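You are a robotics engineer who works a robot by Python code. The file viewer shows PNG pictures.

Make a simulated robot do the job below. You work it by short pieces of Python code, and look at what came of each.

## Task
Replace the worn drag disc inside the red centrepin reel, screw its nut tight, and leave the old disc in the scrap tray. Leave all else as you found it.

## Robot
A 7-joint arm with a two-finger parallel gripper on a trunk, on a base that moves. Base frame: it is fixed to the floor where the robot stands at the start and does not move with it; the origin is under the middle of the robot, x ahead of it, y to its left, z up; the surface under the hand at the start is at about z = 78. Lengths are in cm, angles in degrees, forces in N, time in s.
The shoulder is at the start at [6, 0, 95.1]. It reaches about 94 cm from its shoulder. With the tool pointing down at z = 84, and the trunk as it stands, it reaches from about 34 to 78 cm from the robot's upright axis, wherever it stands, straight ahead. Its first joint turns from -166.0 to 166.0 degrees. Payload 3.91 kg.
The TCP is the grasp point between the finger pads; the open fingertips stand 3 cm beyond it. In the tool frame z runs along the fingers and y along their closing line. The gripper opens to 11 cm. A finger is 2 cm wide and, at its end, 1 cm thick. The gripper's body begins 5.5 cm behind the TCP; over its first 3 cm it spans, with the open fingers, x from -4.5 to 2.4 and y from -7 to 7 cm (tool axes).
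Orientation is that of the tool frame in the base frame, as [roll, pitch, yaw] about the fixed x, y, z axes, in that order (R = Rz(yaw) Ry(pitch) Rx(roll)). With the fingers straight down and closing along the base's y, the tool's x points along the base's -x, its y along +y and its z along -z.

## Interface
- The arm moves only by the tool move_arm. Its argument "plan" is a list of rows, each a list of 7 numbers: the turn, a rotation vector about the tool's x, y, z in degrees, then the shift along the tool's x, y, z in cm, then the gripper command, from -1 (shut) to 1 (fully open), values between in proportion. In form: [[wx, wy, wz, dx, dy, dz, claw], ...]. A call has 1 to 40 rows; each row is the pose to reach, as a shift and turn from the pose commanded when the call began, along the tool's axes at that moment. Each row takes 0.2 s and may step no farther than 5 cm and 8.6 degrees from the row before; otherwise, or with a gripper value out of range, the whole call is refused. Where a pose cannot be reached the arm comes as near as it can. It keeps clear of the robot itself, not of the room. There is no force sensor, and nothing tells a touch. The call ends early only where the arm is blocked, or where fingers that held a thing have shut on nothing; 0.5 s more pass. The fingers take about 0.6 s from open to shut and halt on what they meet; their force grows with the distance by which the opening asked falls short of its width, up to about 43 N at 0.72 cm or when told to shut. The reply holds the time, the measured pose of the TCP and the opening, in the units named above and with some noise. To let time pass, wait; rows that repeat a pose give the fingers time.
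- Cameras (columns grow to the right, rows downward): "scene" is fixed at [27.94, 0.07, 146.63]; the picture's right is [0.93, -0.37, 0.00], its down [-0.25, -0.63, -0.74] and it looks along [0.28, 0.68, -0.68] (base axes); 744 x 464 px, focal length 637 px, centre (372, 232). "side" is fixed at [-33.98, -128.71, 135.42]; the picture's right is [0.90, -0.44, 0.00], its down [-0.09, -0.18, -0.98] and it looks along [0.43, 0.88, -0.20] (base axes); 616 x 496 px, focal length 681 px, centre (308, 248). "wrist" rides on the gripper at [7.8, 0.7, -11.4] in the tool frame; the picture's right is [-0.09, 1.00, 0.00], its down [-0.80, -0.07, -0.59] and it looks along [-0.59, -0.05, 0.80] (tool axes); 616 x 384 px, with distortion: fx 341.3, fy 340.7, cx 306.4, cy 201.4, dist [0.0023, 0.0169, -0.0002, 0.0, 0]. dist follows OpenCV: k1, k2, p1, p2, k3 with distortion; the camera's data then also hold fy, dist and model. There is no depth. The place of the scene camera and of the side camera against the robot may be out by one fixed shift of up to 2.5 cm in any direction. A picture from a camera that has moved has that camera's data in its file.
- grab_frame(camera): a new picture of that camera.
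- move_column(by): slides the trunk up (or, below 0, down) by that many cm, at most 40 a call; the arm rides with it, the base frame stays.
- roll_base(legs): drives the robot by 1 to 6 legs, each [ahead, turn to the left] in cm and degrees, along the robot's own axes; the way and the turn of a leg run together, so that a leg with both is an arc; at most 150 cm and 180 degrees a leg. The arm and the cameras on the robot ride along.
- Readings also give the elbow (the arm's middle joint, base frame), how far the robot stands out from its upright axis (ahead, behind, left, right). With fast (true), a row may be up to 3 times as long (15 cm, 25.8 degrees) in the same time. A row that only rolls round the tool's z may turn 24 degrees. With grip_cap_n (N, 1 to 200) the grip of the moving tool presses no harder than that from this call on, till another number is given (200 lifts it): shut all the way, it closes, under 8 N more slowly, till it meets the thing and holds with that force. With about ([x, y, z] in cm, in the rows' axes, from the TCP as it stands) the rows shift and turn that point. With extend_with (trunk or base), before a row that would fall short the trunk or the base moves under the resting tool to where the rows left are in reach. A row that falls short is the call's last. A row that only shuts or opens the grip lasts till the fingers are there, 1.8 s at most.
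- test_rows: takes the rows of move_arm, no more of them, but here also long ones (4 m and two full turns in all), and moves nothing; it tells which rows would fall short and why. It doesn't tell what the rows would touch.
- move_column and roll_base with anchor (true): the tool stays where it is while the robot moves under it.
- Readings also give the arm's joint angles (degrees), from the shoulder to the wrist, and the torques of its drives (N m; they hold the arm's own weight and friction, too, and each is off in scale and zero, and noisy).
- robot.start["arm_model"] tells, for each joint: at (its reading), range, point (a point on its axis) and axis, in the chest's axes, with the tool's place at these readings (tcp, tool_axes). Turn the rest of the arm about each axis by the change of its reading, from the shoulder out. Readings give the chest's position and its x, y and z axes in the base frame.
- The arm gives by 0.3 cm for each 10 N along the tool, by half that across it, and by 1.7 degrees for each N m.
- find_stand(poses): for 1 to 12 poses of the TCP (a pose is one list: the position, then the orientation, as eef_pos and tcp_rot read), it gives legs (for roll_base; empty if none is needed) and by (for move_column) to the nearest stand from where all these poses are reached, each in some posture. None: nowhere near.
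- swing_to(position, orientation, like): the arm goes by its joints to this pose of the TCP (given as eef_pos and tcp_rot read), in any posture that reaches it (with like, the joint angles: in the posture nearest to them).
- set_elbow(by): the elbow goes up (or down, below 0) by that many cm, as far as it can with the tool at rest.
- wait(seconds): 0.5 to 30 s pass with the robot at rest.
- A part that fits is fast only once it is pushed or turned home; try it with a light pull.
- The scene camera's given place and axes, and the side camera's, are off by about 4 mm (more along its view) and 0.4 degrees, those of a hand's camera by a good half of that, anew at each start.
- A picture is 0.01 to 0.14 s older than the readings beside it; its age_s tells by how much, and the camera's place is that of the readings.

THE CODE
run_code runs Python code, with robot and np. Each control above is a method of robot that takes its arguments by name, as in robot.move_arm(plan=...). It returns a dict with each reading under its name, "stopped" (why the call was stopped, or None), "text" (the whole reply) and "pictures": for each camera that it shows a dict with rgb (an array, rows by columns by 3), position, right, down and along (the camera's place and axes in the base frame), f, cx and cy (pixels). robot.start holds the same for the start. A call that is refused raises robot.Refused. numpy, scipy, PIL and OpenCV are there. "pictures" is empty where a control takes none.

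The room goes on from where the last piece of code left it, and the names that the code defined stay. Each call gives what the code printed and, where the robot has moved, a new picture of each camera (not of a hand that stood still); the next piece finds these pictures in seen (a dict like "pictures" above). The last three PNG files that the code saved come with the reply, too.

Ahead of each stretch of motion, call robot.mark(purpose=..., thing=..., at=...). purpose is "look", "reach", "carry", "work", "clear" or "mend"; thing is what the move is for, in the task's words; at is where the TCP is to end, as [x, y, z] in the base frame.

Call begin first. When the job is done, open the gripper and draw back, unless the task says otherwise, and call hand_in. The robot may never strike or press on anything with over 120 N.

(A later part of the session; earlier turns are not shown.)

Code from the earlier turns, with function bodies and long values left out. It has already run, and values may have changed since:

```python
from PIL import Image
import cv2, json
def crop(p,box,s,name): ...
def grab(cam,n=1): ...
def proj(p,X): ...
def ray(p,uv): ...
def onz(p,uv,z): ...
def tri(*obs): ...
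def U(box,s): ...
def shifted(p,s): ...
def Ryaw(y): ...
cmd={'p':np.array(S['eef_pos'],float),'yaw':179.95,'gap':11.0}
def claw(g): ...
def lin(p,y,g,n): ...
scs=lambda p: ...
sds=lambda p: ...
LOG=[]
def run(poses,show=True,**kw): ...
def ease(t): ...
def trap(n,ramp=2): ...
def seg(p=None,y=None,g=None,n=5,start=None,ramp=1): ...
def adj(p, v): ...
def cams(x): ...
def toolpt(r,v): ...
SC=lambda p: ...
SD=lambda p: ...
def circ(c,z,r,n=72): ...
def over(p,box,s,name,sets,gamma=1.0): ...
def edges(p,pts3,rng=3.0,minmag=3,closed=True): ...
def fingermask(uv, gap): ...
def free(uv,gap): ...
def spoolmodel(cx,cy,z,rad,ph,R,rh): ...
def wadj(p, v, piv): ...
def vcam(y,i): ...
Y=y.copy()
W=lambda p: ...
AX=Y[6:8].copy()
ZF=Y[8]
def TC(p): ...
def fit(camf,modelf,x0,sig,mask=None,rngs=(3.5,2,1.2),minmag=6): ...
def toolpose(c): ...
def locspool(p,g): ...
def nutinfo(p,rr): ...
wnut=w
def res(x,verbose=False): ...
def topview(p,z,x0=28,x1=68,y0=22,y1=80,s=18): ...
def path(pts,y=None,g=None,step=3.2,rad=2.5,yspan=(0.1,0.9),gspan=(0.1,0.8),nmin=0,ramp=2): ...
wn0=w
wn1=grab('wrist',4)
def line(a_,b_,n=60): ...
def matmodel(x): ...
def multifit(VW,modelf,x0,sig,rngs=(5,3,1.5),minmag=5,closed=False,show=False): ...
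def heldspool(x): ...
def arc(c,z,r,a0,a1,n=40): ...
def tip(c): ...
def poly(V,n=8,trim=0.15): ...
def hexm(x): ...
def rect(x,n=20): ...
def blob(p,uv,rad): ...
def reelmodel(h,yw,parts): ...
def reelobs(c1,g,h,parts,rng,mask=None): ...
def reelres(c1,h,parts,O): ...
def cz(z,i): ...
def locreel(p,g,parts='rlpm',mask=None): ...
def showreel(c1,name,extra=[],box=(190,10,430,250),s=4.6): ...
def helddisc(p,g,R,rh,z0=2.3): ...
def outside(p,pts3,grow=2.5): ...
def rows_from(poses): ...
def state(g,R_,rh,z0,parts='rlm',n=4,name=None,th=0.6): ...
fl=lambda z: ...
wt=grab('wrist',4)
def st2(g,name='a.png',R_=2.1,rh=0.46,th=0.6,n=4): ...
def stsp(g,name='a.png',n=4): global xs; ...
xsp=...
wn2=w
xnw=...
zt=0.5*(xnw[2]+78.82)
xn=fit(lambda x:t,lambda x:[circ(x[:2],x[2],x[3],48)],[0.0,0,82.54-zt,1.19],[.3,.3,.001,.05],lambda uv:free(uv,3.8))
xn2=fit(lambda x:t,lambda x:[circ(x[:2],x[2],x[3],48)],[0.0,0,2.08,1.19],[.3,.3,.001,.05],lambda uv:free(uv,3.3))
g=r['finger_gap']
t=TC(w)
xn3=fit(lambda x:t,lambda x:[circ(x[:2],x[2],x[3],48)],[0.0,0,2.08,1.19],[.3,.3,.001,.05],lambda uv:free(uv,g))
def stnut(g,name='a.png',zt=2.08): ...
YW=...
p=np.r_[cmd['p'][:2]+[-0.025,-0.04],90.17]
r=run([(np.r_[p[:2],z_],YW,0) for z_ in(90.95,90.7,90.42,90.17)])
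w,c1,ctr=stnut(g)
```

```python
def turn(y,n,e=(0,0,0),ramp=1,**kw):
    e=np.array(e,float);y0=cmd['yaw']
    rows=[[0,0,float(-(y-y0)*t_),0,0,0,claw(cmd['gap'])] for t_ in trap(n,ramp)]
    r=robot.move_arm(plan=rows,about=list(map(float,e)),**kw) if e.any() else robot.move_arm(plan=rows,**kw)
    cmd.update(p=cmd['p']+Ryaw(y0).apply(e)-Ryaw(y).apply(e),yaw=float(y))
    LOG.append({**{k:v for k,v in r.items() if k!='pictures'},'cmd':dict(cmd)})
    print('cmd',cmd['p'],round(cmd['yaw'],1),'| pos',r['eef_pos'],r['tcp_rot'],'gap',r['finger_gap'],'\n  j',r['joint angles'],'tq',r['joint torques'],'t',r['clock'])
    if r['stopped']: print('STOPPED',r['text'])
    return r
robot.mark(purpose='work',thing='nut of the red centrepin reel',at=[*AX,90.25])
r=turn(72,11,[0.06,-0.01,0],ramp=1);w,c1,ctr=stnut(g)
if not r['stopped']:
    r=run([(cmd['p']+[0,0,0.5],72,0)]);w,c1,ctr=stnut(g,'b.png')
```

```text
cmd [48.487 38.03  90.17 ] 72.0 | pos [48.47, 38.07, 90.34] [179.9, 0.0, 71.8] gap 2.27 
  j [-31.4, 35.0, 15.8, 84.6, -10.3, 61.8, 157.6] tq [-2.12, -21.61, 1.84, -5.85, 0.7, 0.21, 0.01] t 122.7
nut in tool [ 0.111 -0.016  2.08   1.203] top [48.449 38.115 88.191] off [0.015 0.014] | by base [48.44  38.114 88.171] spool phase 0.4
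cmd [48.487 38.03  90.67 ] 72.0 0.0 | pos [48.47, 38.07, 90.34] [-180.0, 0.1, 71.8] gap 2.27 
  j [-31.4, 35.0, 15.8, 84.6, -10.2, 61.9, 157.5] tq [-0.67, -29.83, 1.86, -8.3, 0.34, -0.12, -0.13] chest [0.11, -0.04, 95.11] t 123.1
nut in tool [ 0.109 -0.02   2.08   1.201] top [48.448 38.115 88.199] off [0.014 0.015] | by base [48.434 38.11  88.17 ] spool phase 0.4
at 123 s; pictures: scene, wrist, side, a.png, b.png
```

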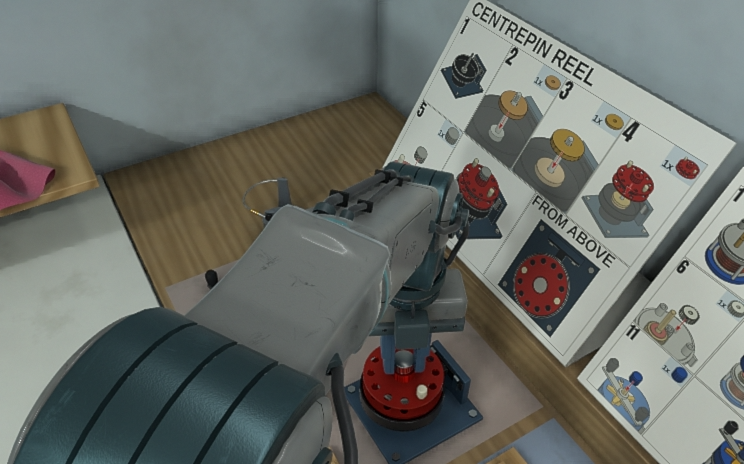

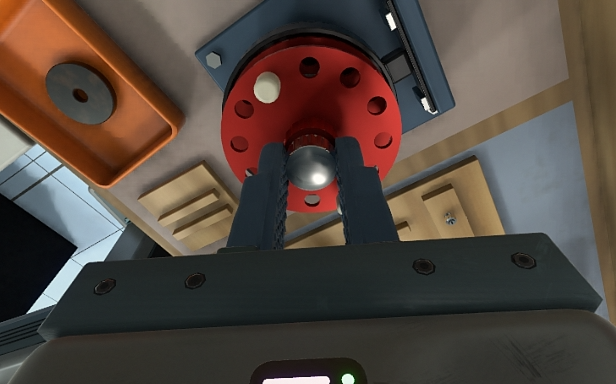

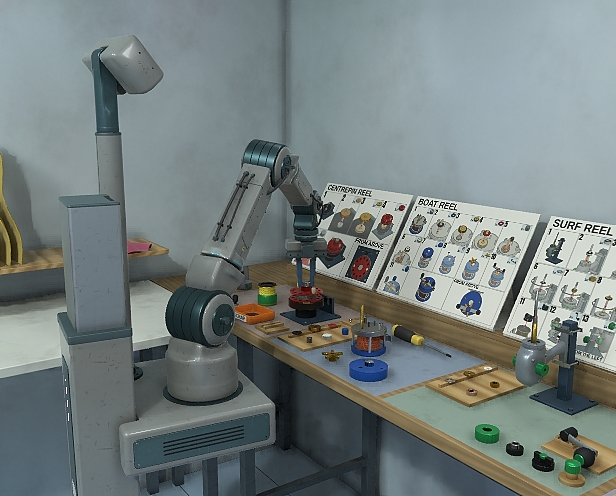

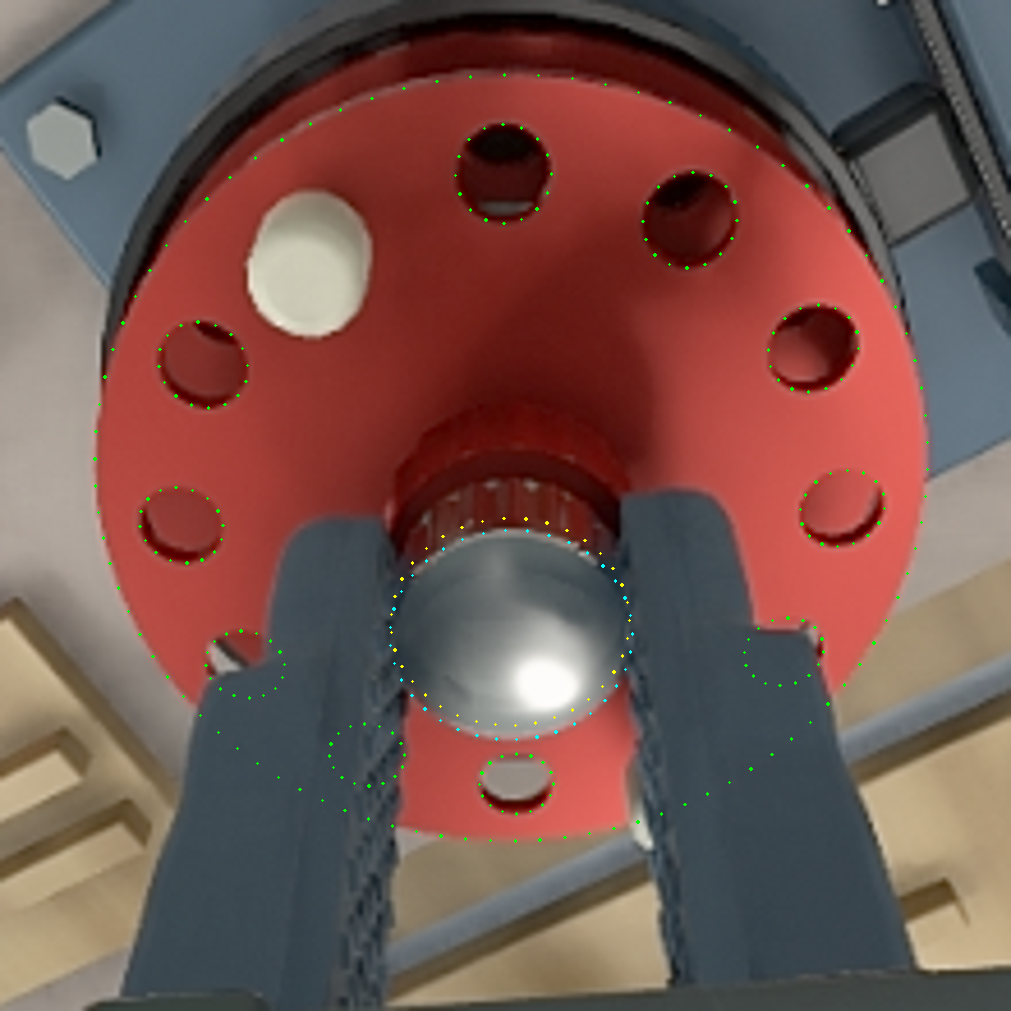

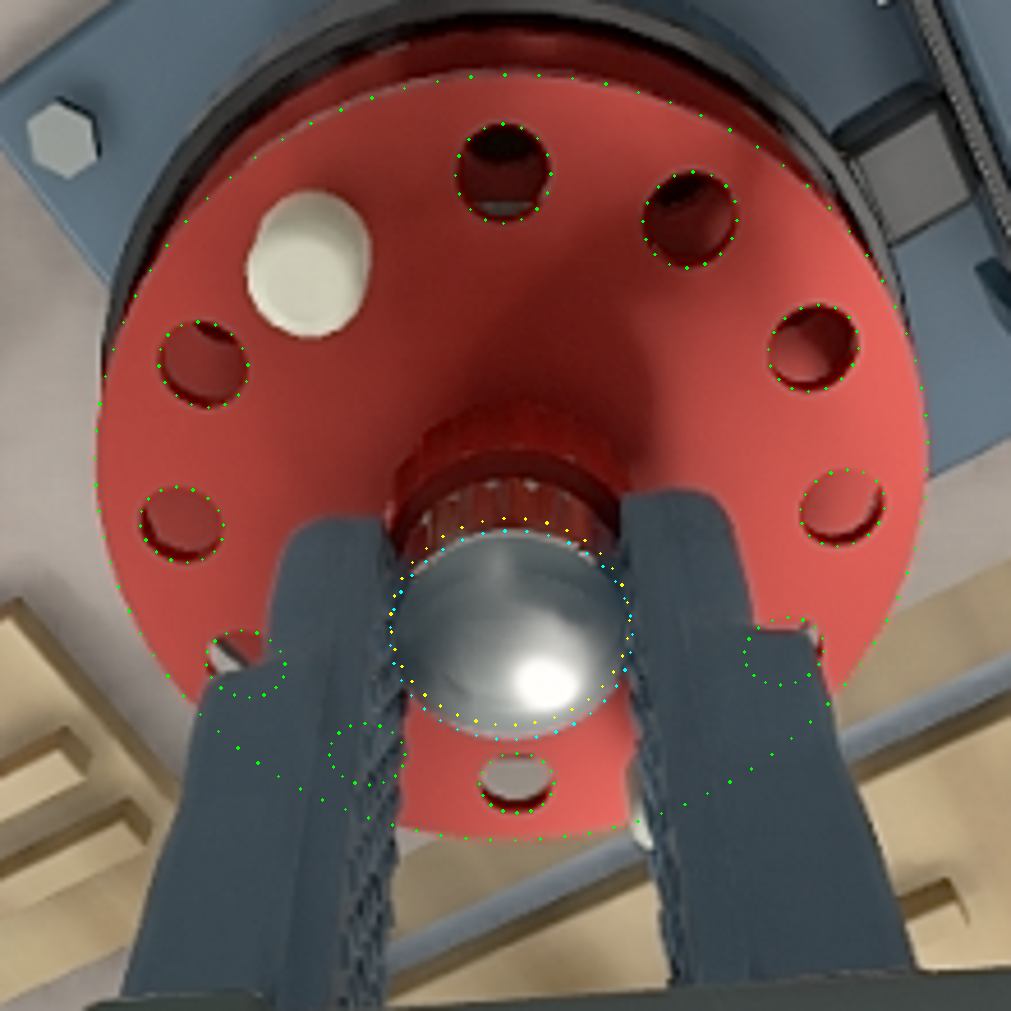

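```python
def rewind(z,yto=410):
    p=np.array([48.52,38.09,z]);y0=cmd['yaw']
    ps=[(p,y0,0),(p,y0,3.3)];ps+=seg(None,yto,None,int(np.ceil((yto-y0)/23))+1,start=ps[-1],ramp=1)+[(p,yto,0)]
    return run(ps)
robot.mark(purpose='work',thing='nut of the red centrepin reel',at=[*AX,90.1])
r=rewind(90.27);w,c1,ctr=stnut(r['finger_gap'],None)
ok=not r['stopped'] and 2.15<r['finger_gap']<2.4
if ok:
    ps=[(cmd['p']+[0,0,-0.1],402,0)];ps+=seg(None,72,None,15,start=ps[-1],ramp=1)
    r=run(ps);w,c1,ctr=stnut(r['finger_gap'],'a.png');ok=not r['stopped'] and abs(r['joint torques'][6])<0.25 and ctr[2]<88.17
if ok:
    r=rewind(90.17);w,c1,ctr=stnut(r['finger_gap'],None);ok=not r['stopped'] and 2.15<r['finger_gap']<2.4
if ok:
    ps=[(cmd['p']+[0,0,-0.1],402,0)];ps+=seg(None,72,None,15,start=ps[-1],ramp=1)
    r=run(ps);w,c1,ctr=stnut(r['finger_gap'],'b.png')
```

```text
cmd [48.52 38.09 90.27] 410.0 0.0 | pos [48.39, 38.18, 90.15] [179.9, 0.0, 50.2] gap 2.27 
  j [-0.4, 62.3, 81.1, 84.5, -61.5, 84.7, -148.8] tq [-0.18, -23.56, 5.9, -4.16, -0.01, -0.04, 0.04] chest [0.07, -0.07, 95.11] t 127.8
nut in tool [ 0.015 -0.005  2.08   1.197] top [48.439 38.074 88.108] off [ 0.005 -0.027] | by base [48.441 38.072 88.108] spool phase 0.4
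cmd [48.52 38.09 90.17] 72.0 0.0 | pos [48.5, 38.11, 90.1] [179.8, 0.1, 71.8] gap 2.26 
  j [-31.2, 35.3, 16.2, 84.7, -10.8, 61.5, 157.8] tq [-1.05, -23.7, 1.67, -6.33, 0.1, -0.34, -0.03] chest [-0.07, -0.12, 95.12] t 131.4
nut in tool [ 0.011 -0.016  2.08   1.209] top [48.435 38.069 88.006] off [ 0.001 -0.032] | by base [48.443 38.06  88.033] spool phase 0.3
cmd [48.52 38.09 90.17] 410.0 0.0 | pos [48.42, 38.15, 90.17] [179.9, -0.3, 50.2] gap 2.28 
  j [-0.2, 62.8, 81.7, 84.9, -62.2, 84.8, -148.5] tq [-1.38, -24.39, 6.22, -3.82, 0.16, 0.07, 0.03] chest [-0.05, -0.11, 95.1] t 135.8
nut in tool [0.052 0.007 2.08  1.2  ] top [48.473 38.099 88.086] off [ 0.039 -0.002] | by base [48.452 38.098 88.057] spool phase 0.3
cmd [48.52 38.09 90.07] 72.0 0.0 | pos [48.48, 38.21, 90.1] [179.8, 0.1, 72.0] gap 2.27 
  j [-31.1, 35.3, 16.2, 84.6, -10.6, 61.5, 157.5] tq [-0.47, -23.0, 1.49, -6.82, 0.2, 0.06, 0.05] chest [0.01, -0.01, 95.15] t 139.4
nut in tool [ 0.044 -0.02   2.08   1.206] top [48.441 38.108 87.981] off [0.007 0.007] | by base [48.433 38.098 87.977] spool phase 0.1
at 139 s; pictures: scene, wrist, side, a.png, b.png
```

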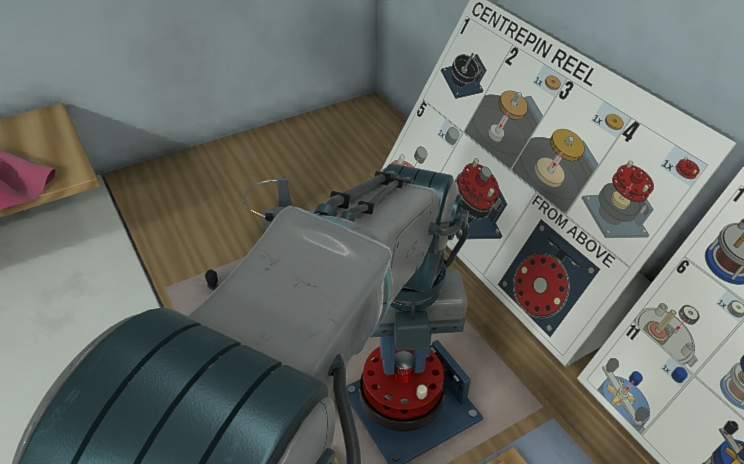

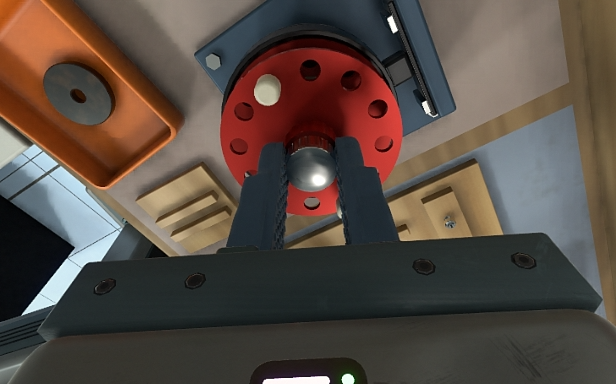

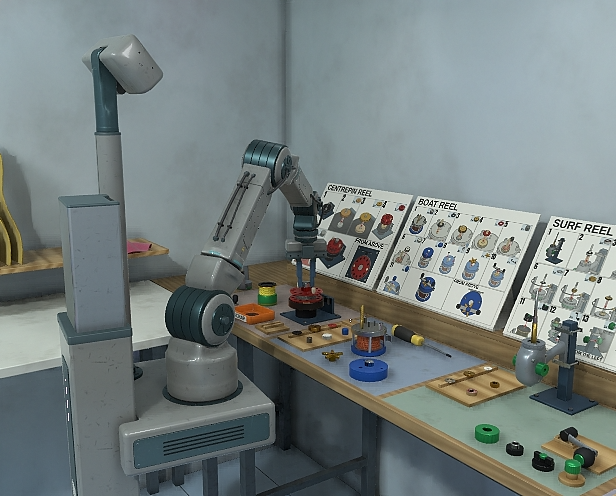

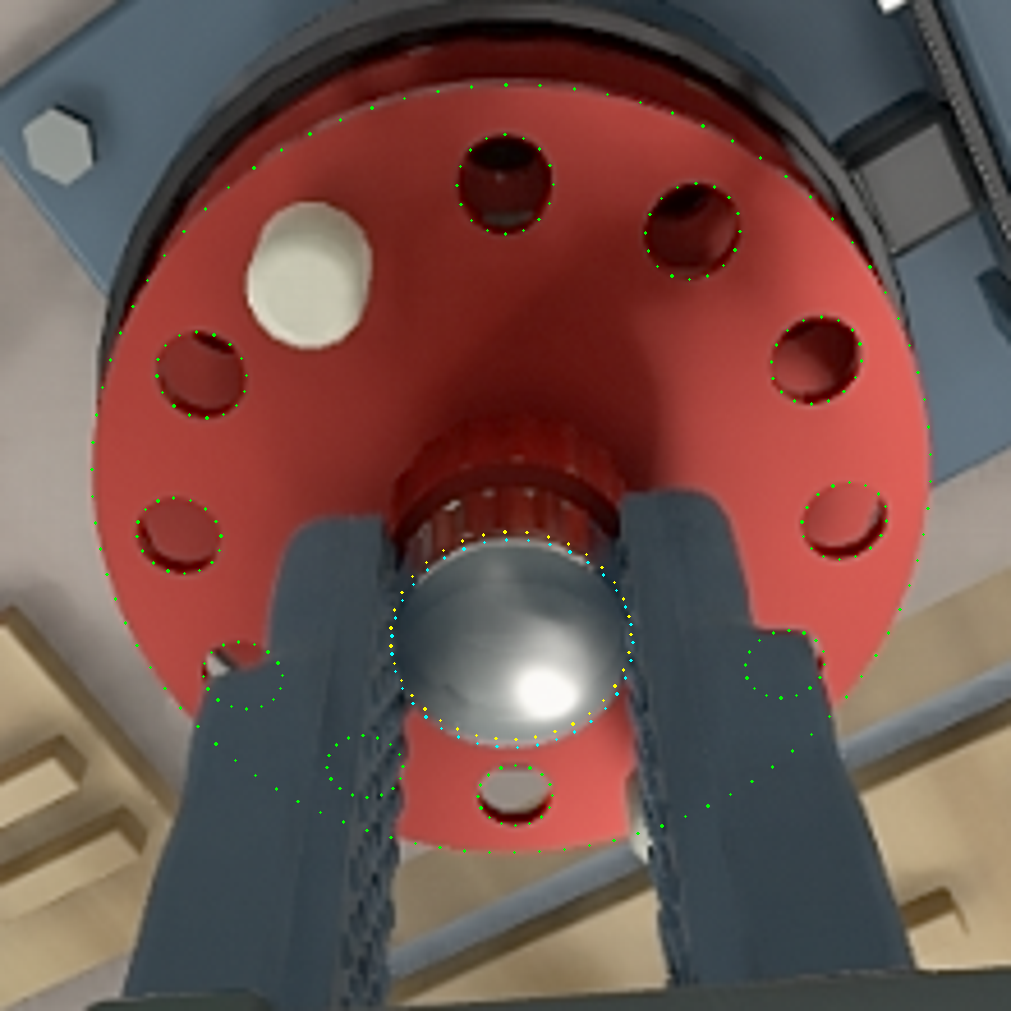

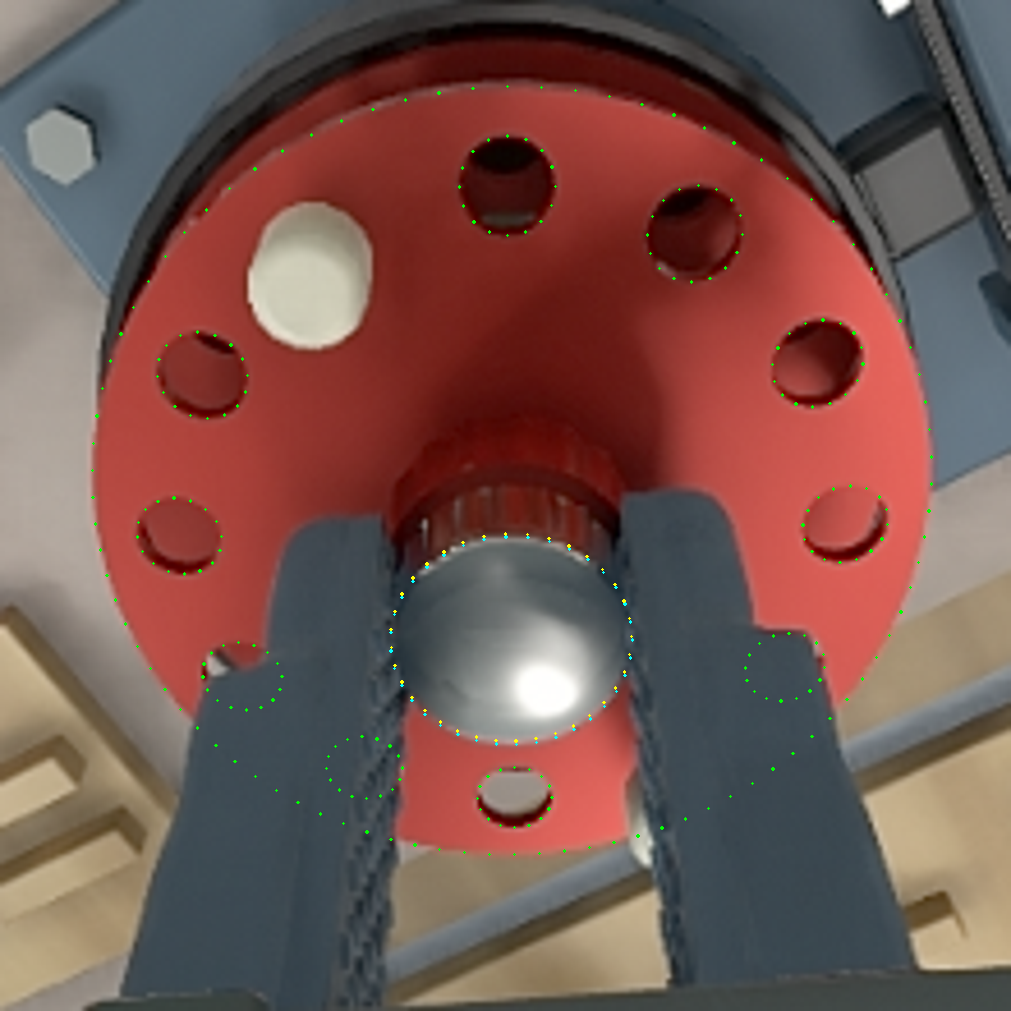

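```python
robot.mark(purpose='work',thing='nut of the red centrepin reel',at=[*AX,90.0])
r=rewind(90.08);w,c1,ctr=stnut(r['finger_gap'],None)
if not r['stopped'] and 2.15<r['finger_gap']<2.4:
    ps=[(cmd['p']+[0,0,-0.08],402,0)];ps+=seg(None,250,None,8,start=ps[-1],ramp=1)
    r=run(ps)
    while not r['stopped'] and abs(r['joint torques'][6])<0.25 and cmd['yaw']>95:
        r=turn(cmd['yaw']-20,2,ramp=0)
    w,c1,ctr=stnut(r['finger_gap'],'a.png');wt1=w;crop(w,(275,120,350,200),12,'b.png')
```

```text
cmd [48.52 38.09 90.08] 410.0 0.0 | pos [48.45, 38.24, 90.07] [179.8, 0.2, 50.1] gap 2.6 
  j [-0.6, 63.3, 81.9, 84.4, -62.6, 85.5, -148.3] tq [-0.33, -23.8, 6.46, -3.75, 0.08, -0.05, -0.03] chest [0.02, -0.02, 95.14] t 144.0
nut in tool [-0.078  0.048  2.08   1.204] top [48.52  38.066 87.925] off [ 0.086 -0.035] | by base [48.443 38.052 87.892] spool phase 1.5
at 144 s; pictures: scene, wrist, side
```

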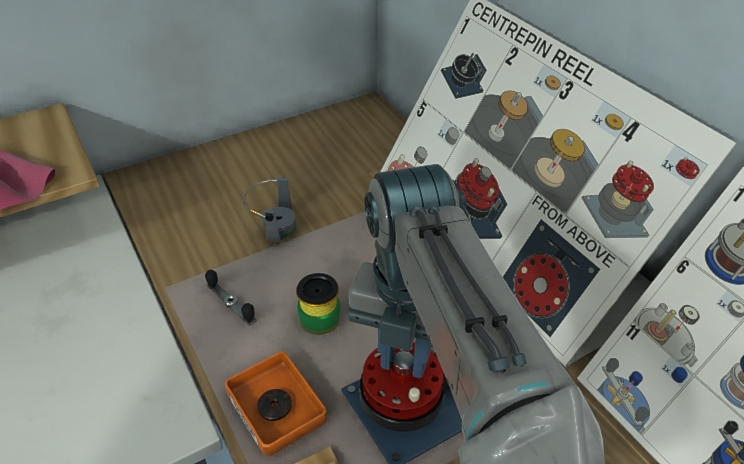

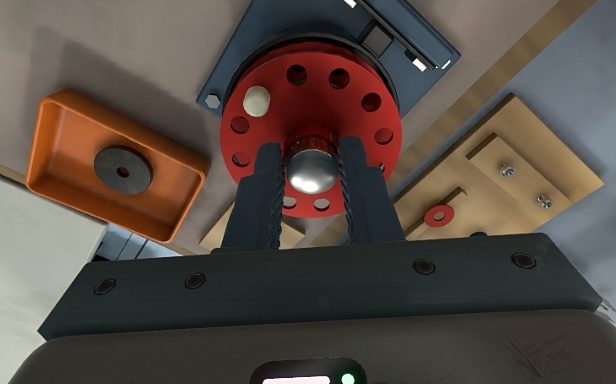

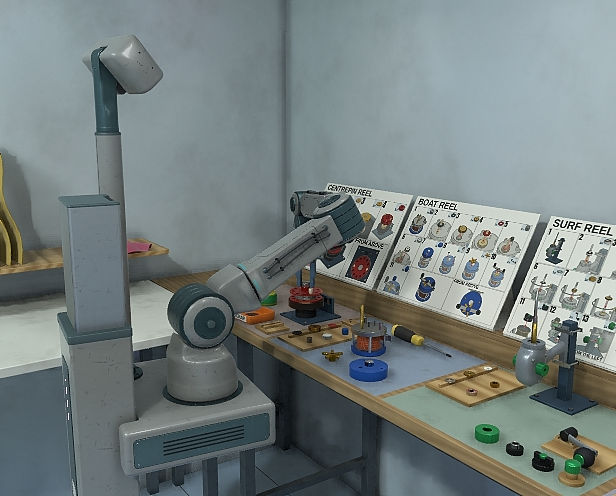

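```python
w=grab('wrist',6);c1=locreel(w,2.6,'lm');print(tip(c1))
best=None
for ph in(-19,-15,-11):
    x=fit(lambda x:c1,lambda x:spoolmodel(x[0],x[1],x[2],Y[9],x[3],Y[11],Y[12]),[*AX,ZF,ph],[.2,.2,.2,5],lambda uv:free(uv,2.6));print(x)
    if ph==-15: xb=x
over(c1,(200,30,420,250),4.6,'a.png',[np.concatenate(spoolmodel(*xb[:3],Y[9],xb[3],Y[11],Y[12])),circ(AX,87.97,1.2,36),circ(AX,86.72,1.35,36)],0.6)
sd=grab('side',5);crop(sd,(275,260,345,320),14,'b.png');sc=grab('scene',5);crop(sc,(350,320,460,440),8,'c.png')
```

```text
[48.457 38.138 86.973]
[ 48.401  38.095  85.496 -17.313]
[ 48.402  38.097  85.507 -12.616]
[ 48.401  38.097  85.506 -12.615]
at 144 s; pictures: a.png, b.png, c.png
```

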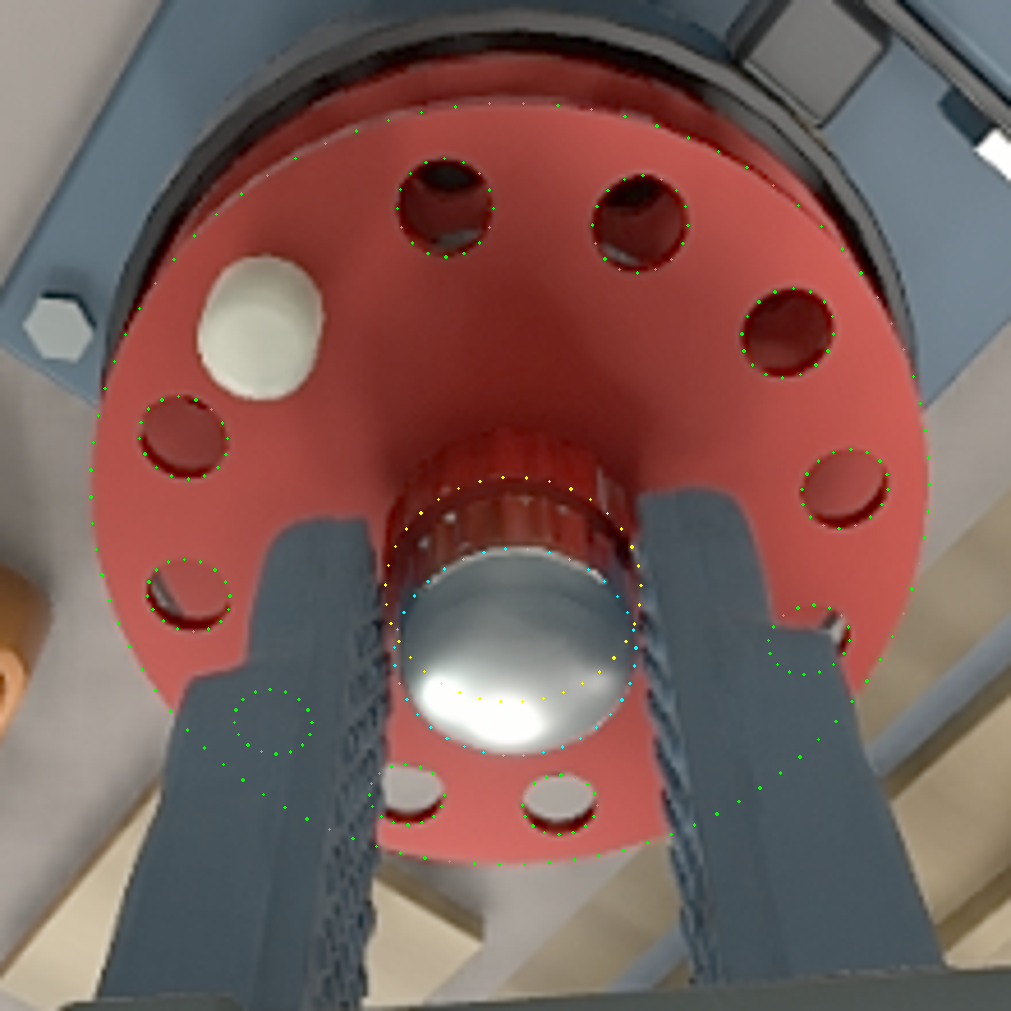

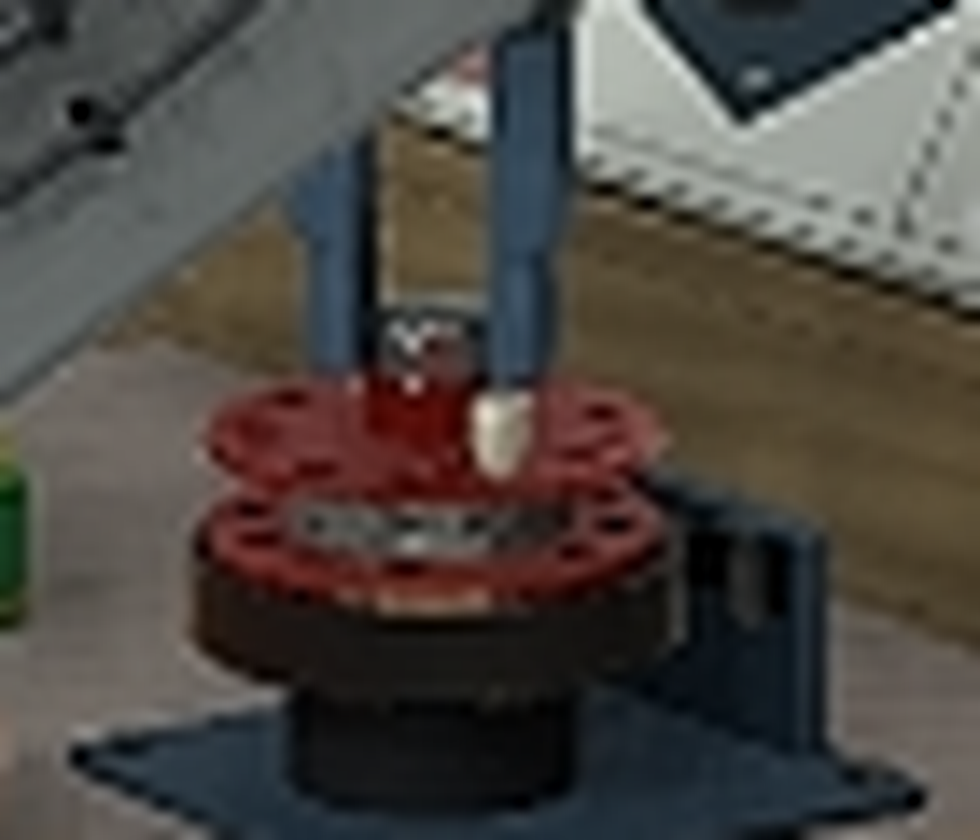

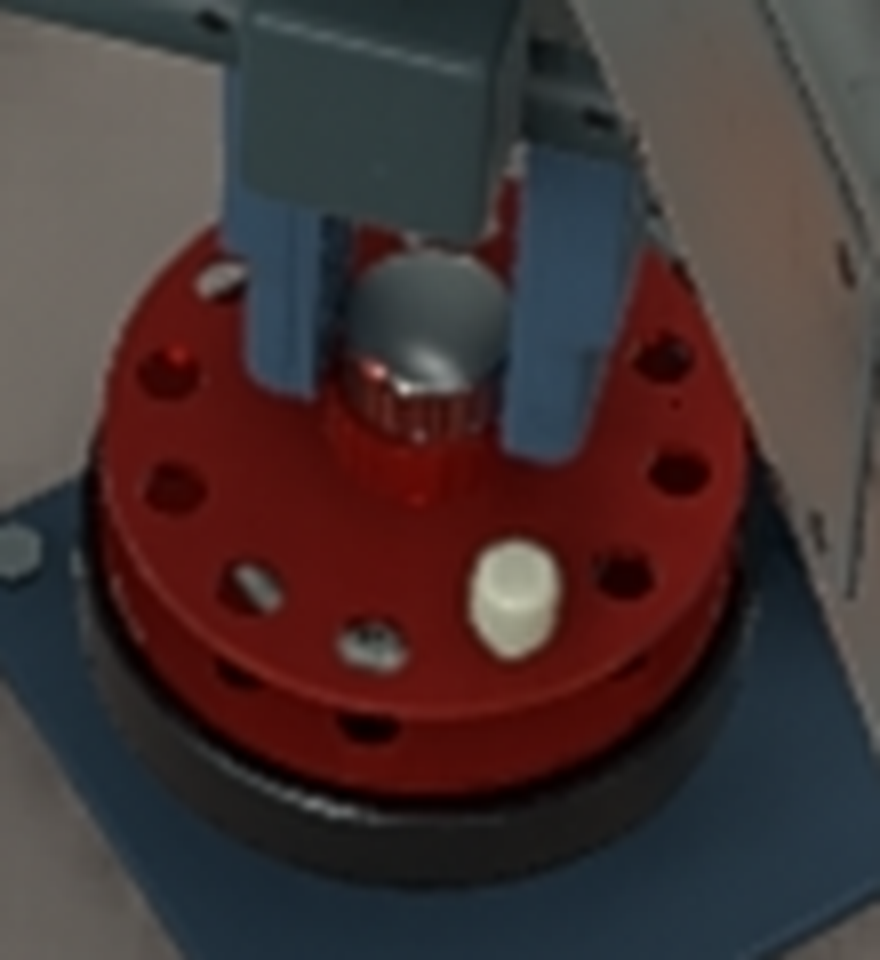

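```python
xsp=xb.copy()
robot.mark(purpose='mend',thing='nut of the red centrepin reel',at=[*AX,90.25])
p=np.array([48.50,38.05,90.34])
r=run([(cmd['p'],410,3.1),(p,410,3.1),(p,410,0)]);w,c1,ctr=stnut(r['finger_gap'],None,2.27)
if not r['stopped'] and 2.15<r['finger_gap']<2.4:
    robot.mark(purpose='work',thing='nut of the red centrepin reel',at=[*AX,90.2])
    ps=[(cmd['p']+[0.01,0.03,-0.06],402,0)];ps+=seg(None,250,None,8,start=ps[-1],ramp=1)
    r=run(ps)
    while not r['stopped'] and abs(r['joint torques'][6])<0.25 and cmd['yaw']>95:
        r=turn(cmd['yaw']-20,2,ramp=0)
    w,c1,ctr=stnut(r['finger_gap'],'a.png',2.27);wt1=w;crop(w,(275,120,350,200),12,'b.png')
```

```text
cmd [48.5  38.05 90.34] 410.0 0.0 | pos [48.42, 38.17, 90.26] [179.8, 0.3, 50.1] gap 2.22 
  j [-0.4, 63.1, 81.9, 84.4, -62.4, 85.6, -148.3] tq [-0.14, -28.31, 8.17, -4.64, -0.17, -0.25, -0.04] chest [0.04, 0.0, 95.13] t 145.7
nut in tool [-0.027 -0.004  2.27   1.206] top [48.411 38.035 87.862] off [-0.023 -0.066] | by base [48.417 38.04  87.878] spool phase -12.2
cmd [48.51 38.08 90.28] 250.0 0.0 | pos [48.43, 38.17, 90.22] [179.9, 0.2, -109.9] gap 2.22 
  j [-8.3, 45.9, 55.2, 84.8, -38.8, 69.6, -1.2] tq [0.43, -27.39, 5.14, -7.09, 0.23, 0.37, -0.04] chest [0.06, 0.03, 95.17] t 147.9
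cmd [48.51 38.08 90.28] 230.0 | pos [48.43, 38.17, 90.21] [180.0, 0.2, -130.1] gap 2.22 
  j [-10.1, 44.1, 51.4, 84.8, -35.8, 68.2, 17.0] tq [0.52, -27.31, 4.68, -7.34, 0.03, 0.21, 0.05] t 148.6
cmd [48.51 38.08 90.28] 210.0 | pos [48.43, 38.16, 90.21] [179.9, 0.2, -149.8] gap 2.22 
  j [-12.6, 42.2, 46.6, 84.9, -32.0, 66.6, 34.3] tq [0.35, -27.8, 4.2, -7.24, 0.1, 0.32, -0.04] t 149.3
cmd [48.51 38.08 90.28] 190.0 | pos [48.53, 38.09, 90.15] [179.9, 0.2, -169.4] gap 2.22 
  j [-14.8, 40.7, 42.6, 84.9, -29.1, 65.5, 52.0] tq [-0.78, -27.2, 3.84, -7.12, 0.53, 0.81, 0.2] t 150.0
cmd [48.51 38.08 90.28] 170.0 | pos [48.51, 38.1, 90.17] [-180.0, 0.1, 170.7] gap 2.28 
  j [-16.9, 39.7, 39.1, 84.8, -26.7, 64.8, 70.3] tq [-0.37, -26.97, 3.68, -8.33, 0.03, -0.12, 0.33] t 150.7
nut in tool [-0.046 -0.006  2.27   1.205] top [48.487 38.087 87.811] off [ 0.053 -0.014] | by base [48.488 38.105 87.829] spool phase -12.2
at 151 s; pictures: scene, wrist, side, a.png, b.png
```

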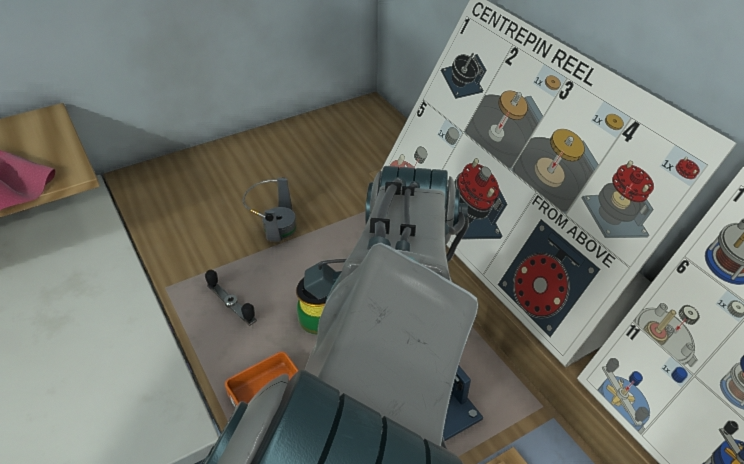

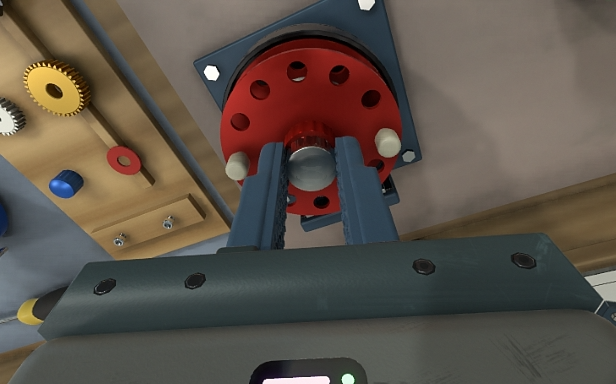

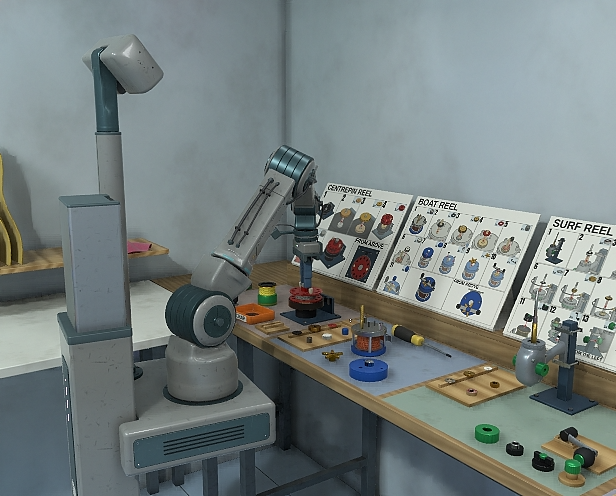

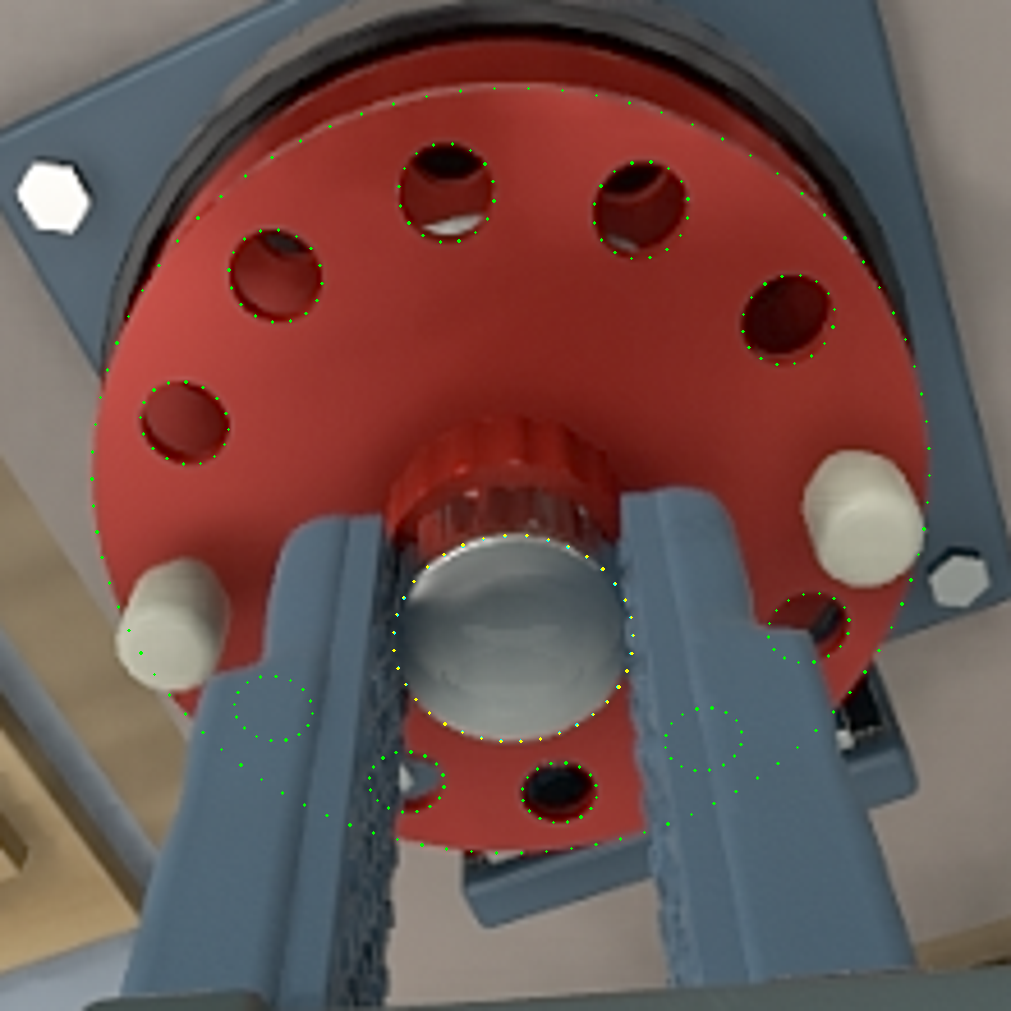

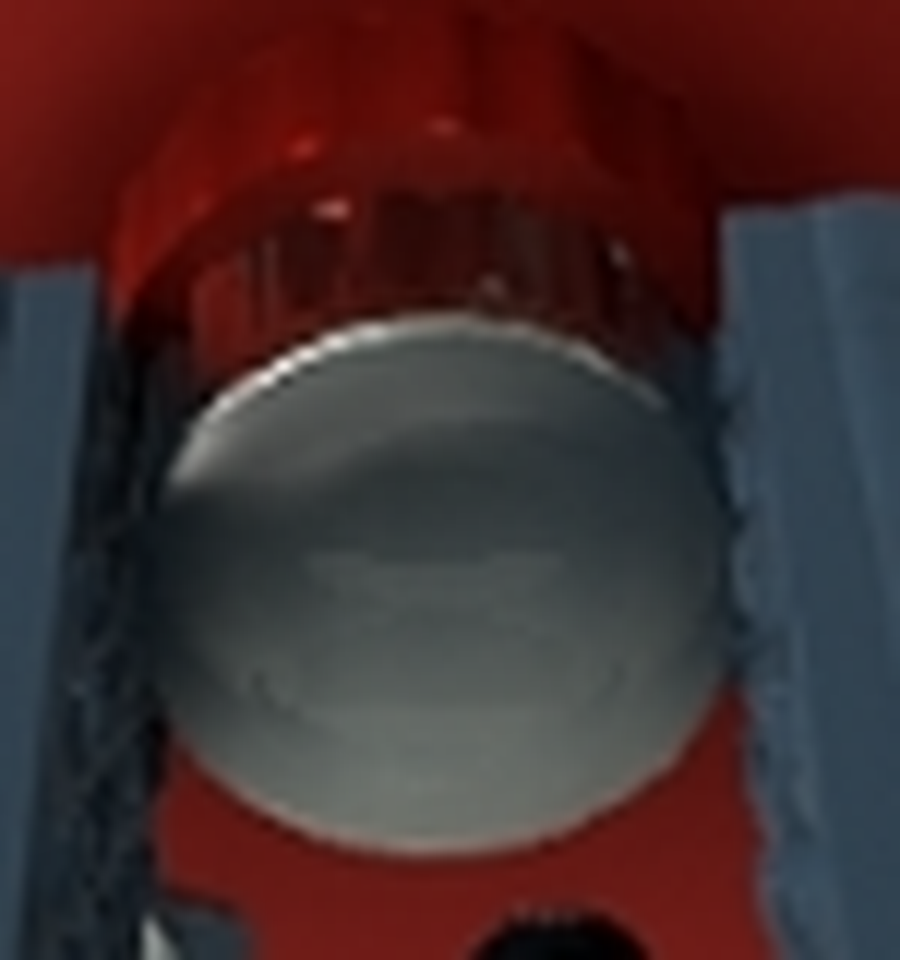

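```python
robot.mark(purpose='work',thing='nut of the red centrepin reel',at=[*AX,90.2])
r=turn(145,4,ramp=0);w,c1,ctr=stnut(r['finger_gap'],None,2.18);wt2=w
o=Image.new('RGB',(1600,700))
for i,w_ in enumerate((wt1,wt2)):
    o.paste(Image.fromarray((255*(w_['rgb']/255)**0.6).astype(np.uint8)).crop((279,120,343,176)).resize((800,700),Image.BICUBIC),(800*i,0))
o.save('a.png')
```

```text
cmd [48.51 38.08 90.28] 145.0 | pos [48.45, 38.1, 90.19] [-179.9, 0.2, 145.3] gap 2.26 
  j [-20.8, 38.1, 32.6, 84.5, -21.9, 63.8, 92.4] tq [0.27, -26.27, 2.97, -7.57, 0.1, -0.47, 0.14] t 151.9
nut in tool [0.045 0.006 2.18  1.194] top [48.403 38.133 87.992] off [-0.032  0.032] | by base [48.429 38.17  87.977] spool phase -12.2
at 152 s; pictures: scene, wrist, side, a.png
```

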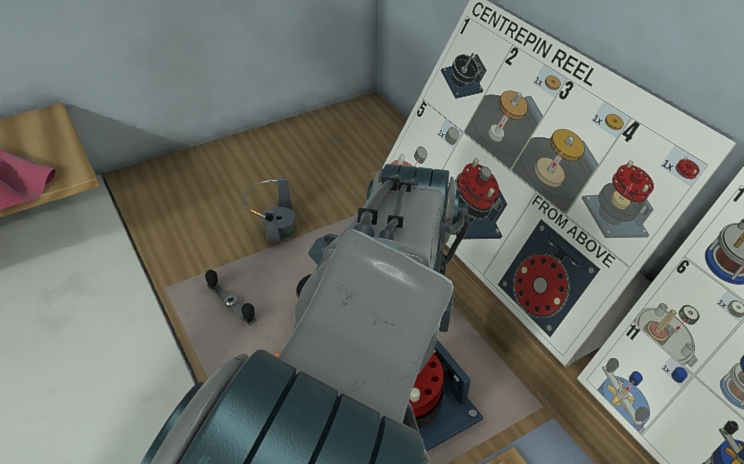

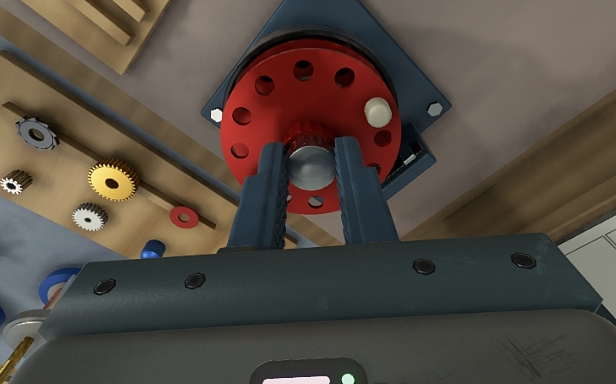

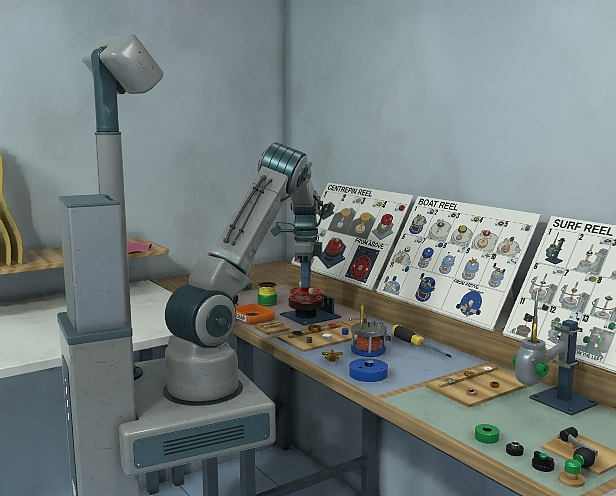

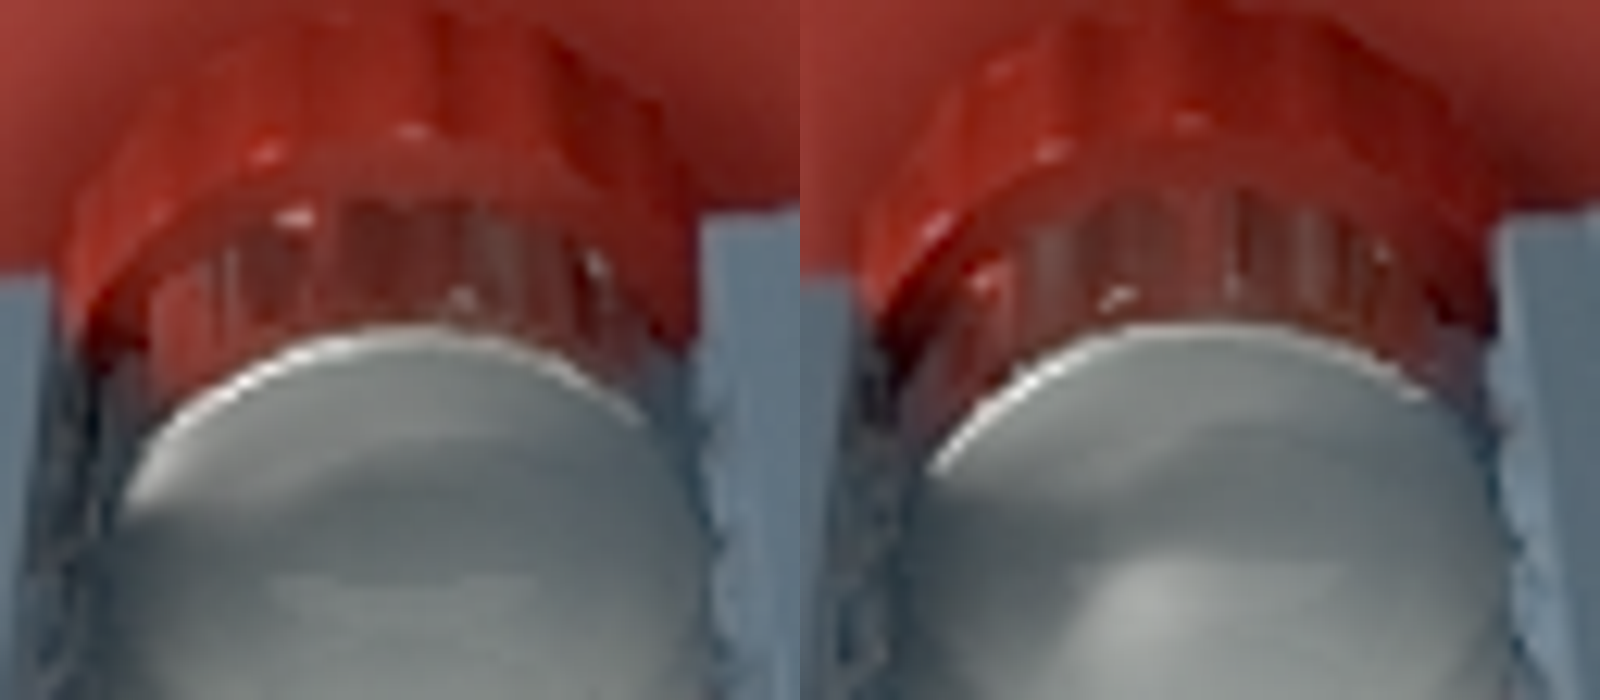

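```python
robot.mark(purpose='work',thing='nut of the red centrepin reel',at=[*AX,90.15])
r=run([(cmd['p']+[0,0,-0.05],139,0),(cmd['p']+[0,0,-0.08],131,0)]);w,c1,ctr=stnut(r['finger_gap'],None,2.22);wt3=w
def unwrap(w_,zt):
    t=TC(w_);xn=fit(lambda x:t,lambda x:[circ(x[:2],x[2],x[3],48)],[0.0,0,zt,1.2],[.3,.3,.001,.05],lambda uv:free(uv,2.25))
    an=np.radians(np.arange(-55,55,0.1));zz=np.arange(1.45,-0.1,-0.007)
    A_,Z_=np.meshgrid(an,zz);P_=np.stack([xn[0]+1.2*np.cos(A_),xn[1]+1.2*np.sin(A_),zt+Z_],-1)
    uv=proj(t,P_.reshape(-1,3)).reshape(*A_.shape,2).astype(np.float32)-0.5
    return (255*(np.clip(cv2.remap(w_['rgb'].astype(np.float32),uv[...,0],uv[...,1],cv2.INTER_CUBIC),0,255)/255)**0.55).astype(np.uint8)
Image.fromarray(np.vstack([unwrap(w_,2.22) for w_ in(wt1,wt2,wt3)])).save('a.png')
```

```text
cmd [48.51 38.08 90.2 ] 131.0 0.0 | pos [48.46, 38.1, 90.23] [179.9, 0.0, 132.0] gap 2.22 
  j [-22.8, 37.3, 29.3, 84.6, -19.4, 63.2, 103.9] tq [1.42, -25.12, 1.7, -6.64, 0.26, 0.29, 0.38] chest [0.02, -0.03, 95.14] t 152.8
nut in tool [0.041 0.004 2.22  1.195] top [48.418 38.133 87.981] off [-0.016  0.032] | by base [48.312 38.365 88.028] spool phase -12.4
at 153 s; pictures: scene, wrist, side, a.png
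```

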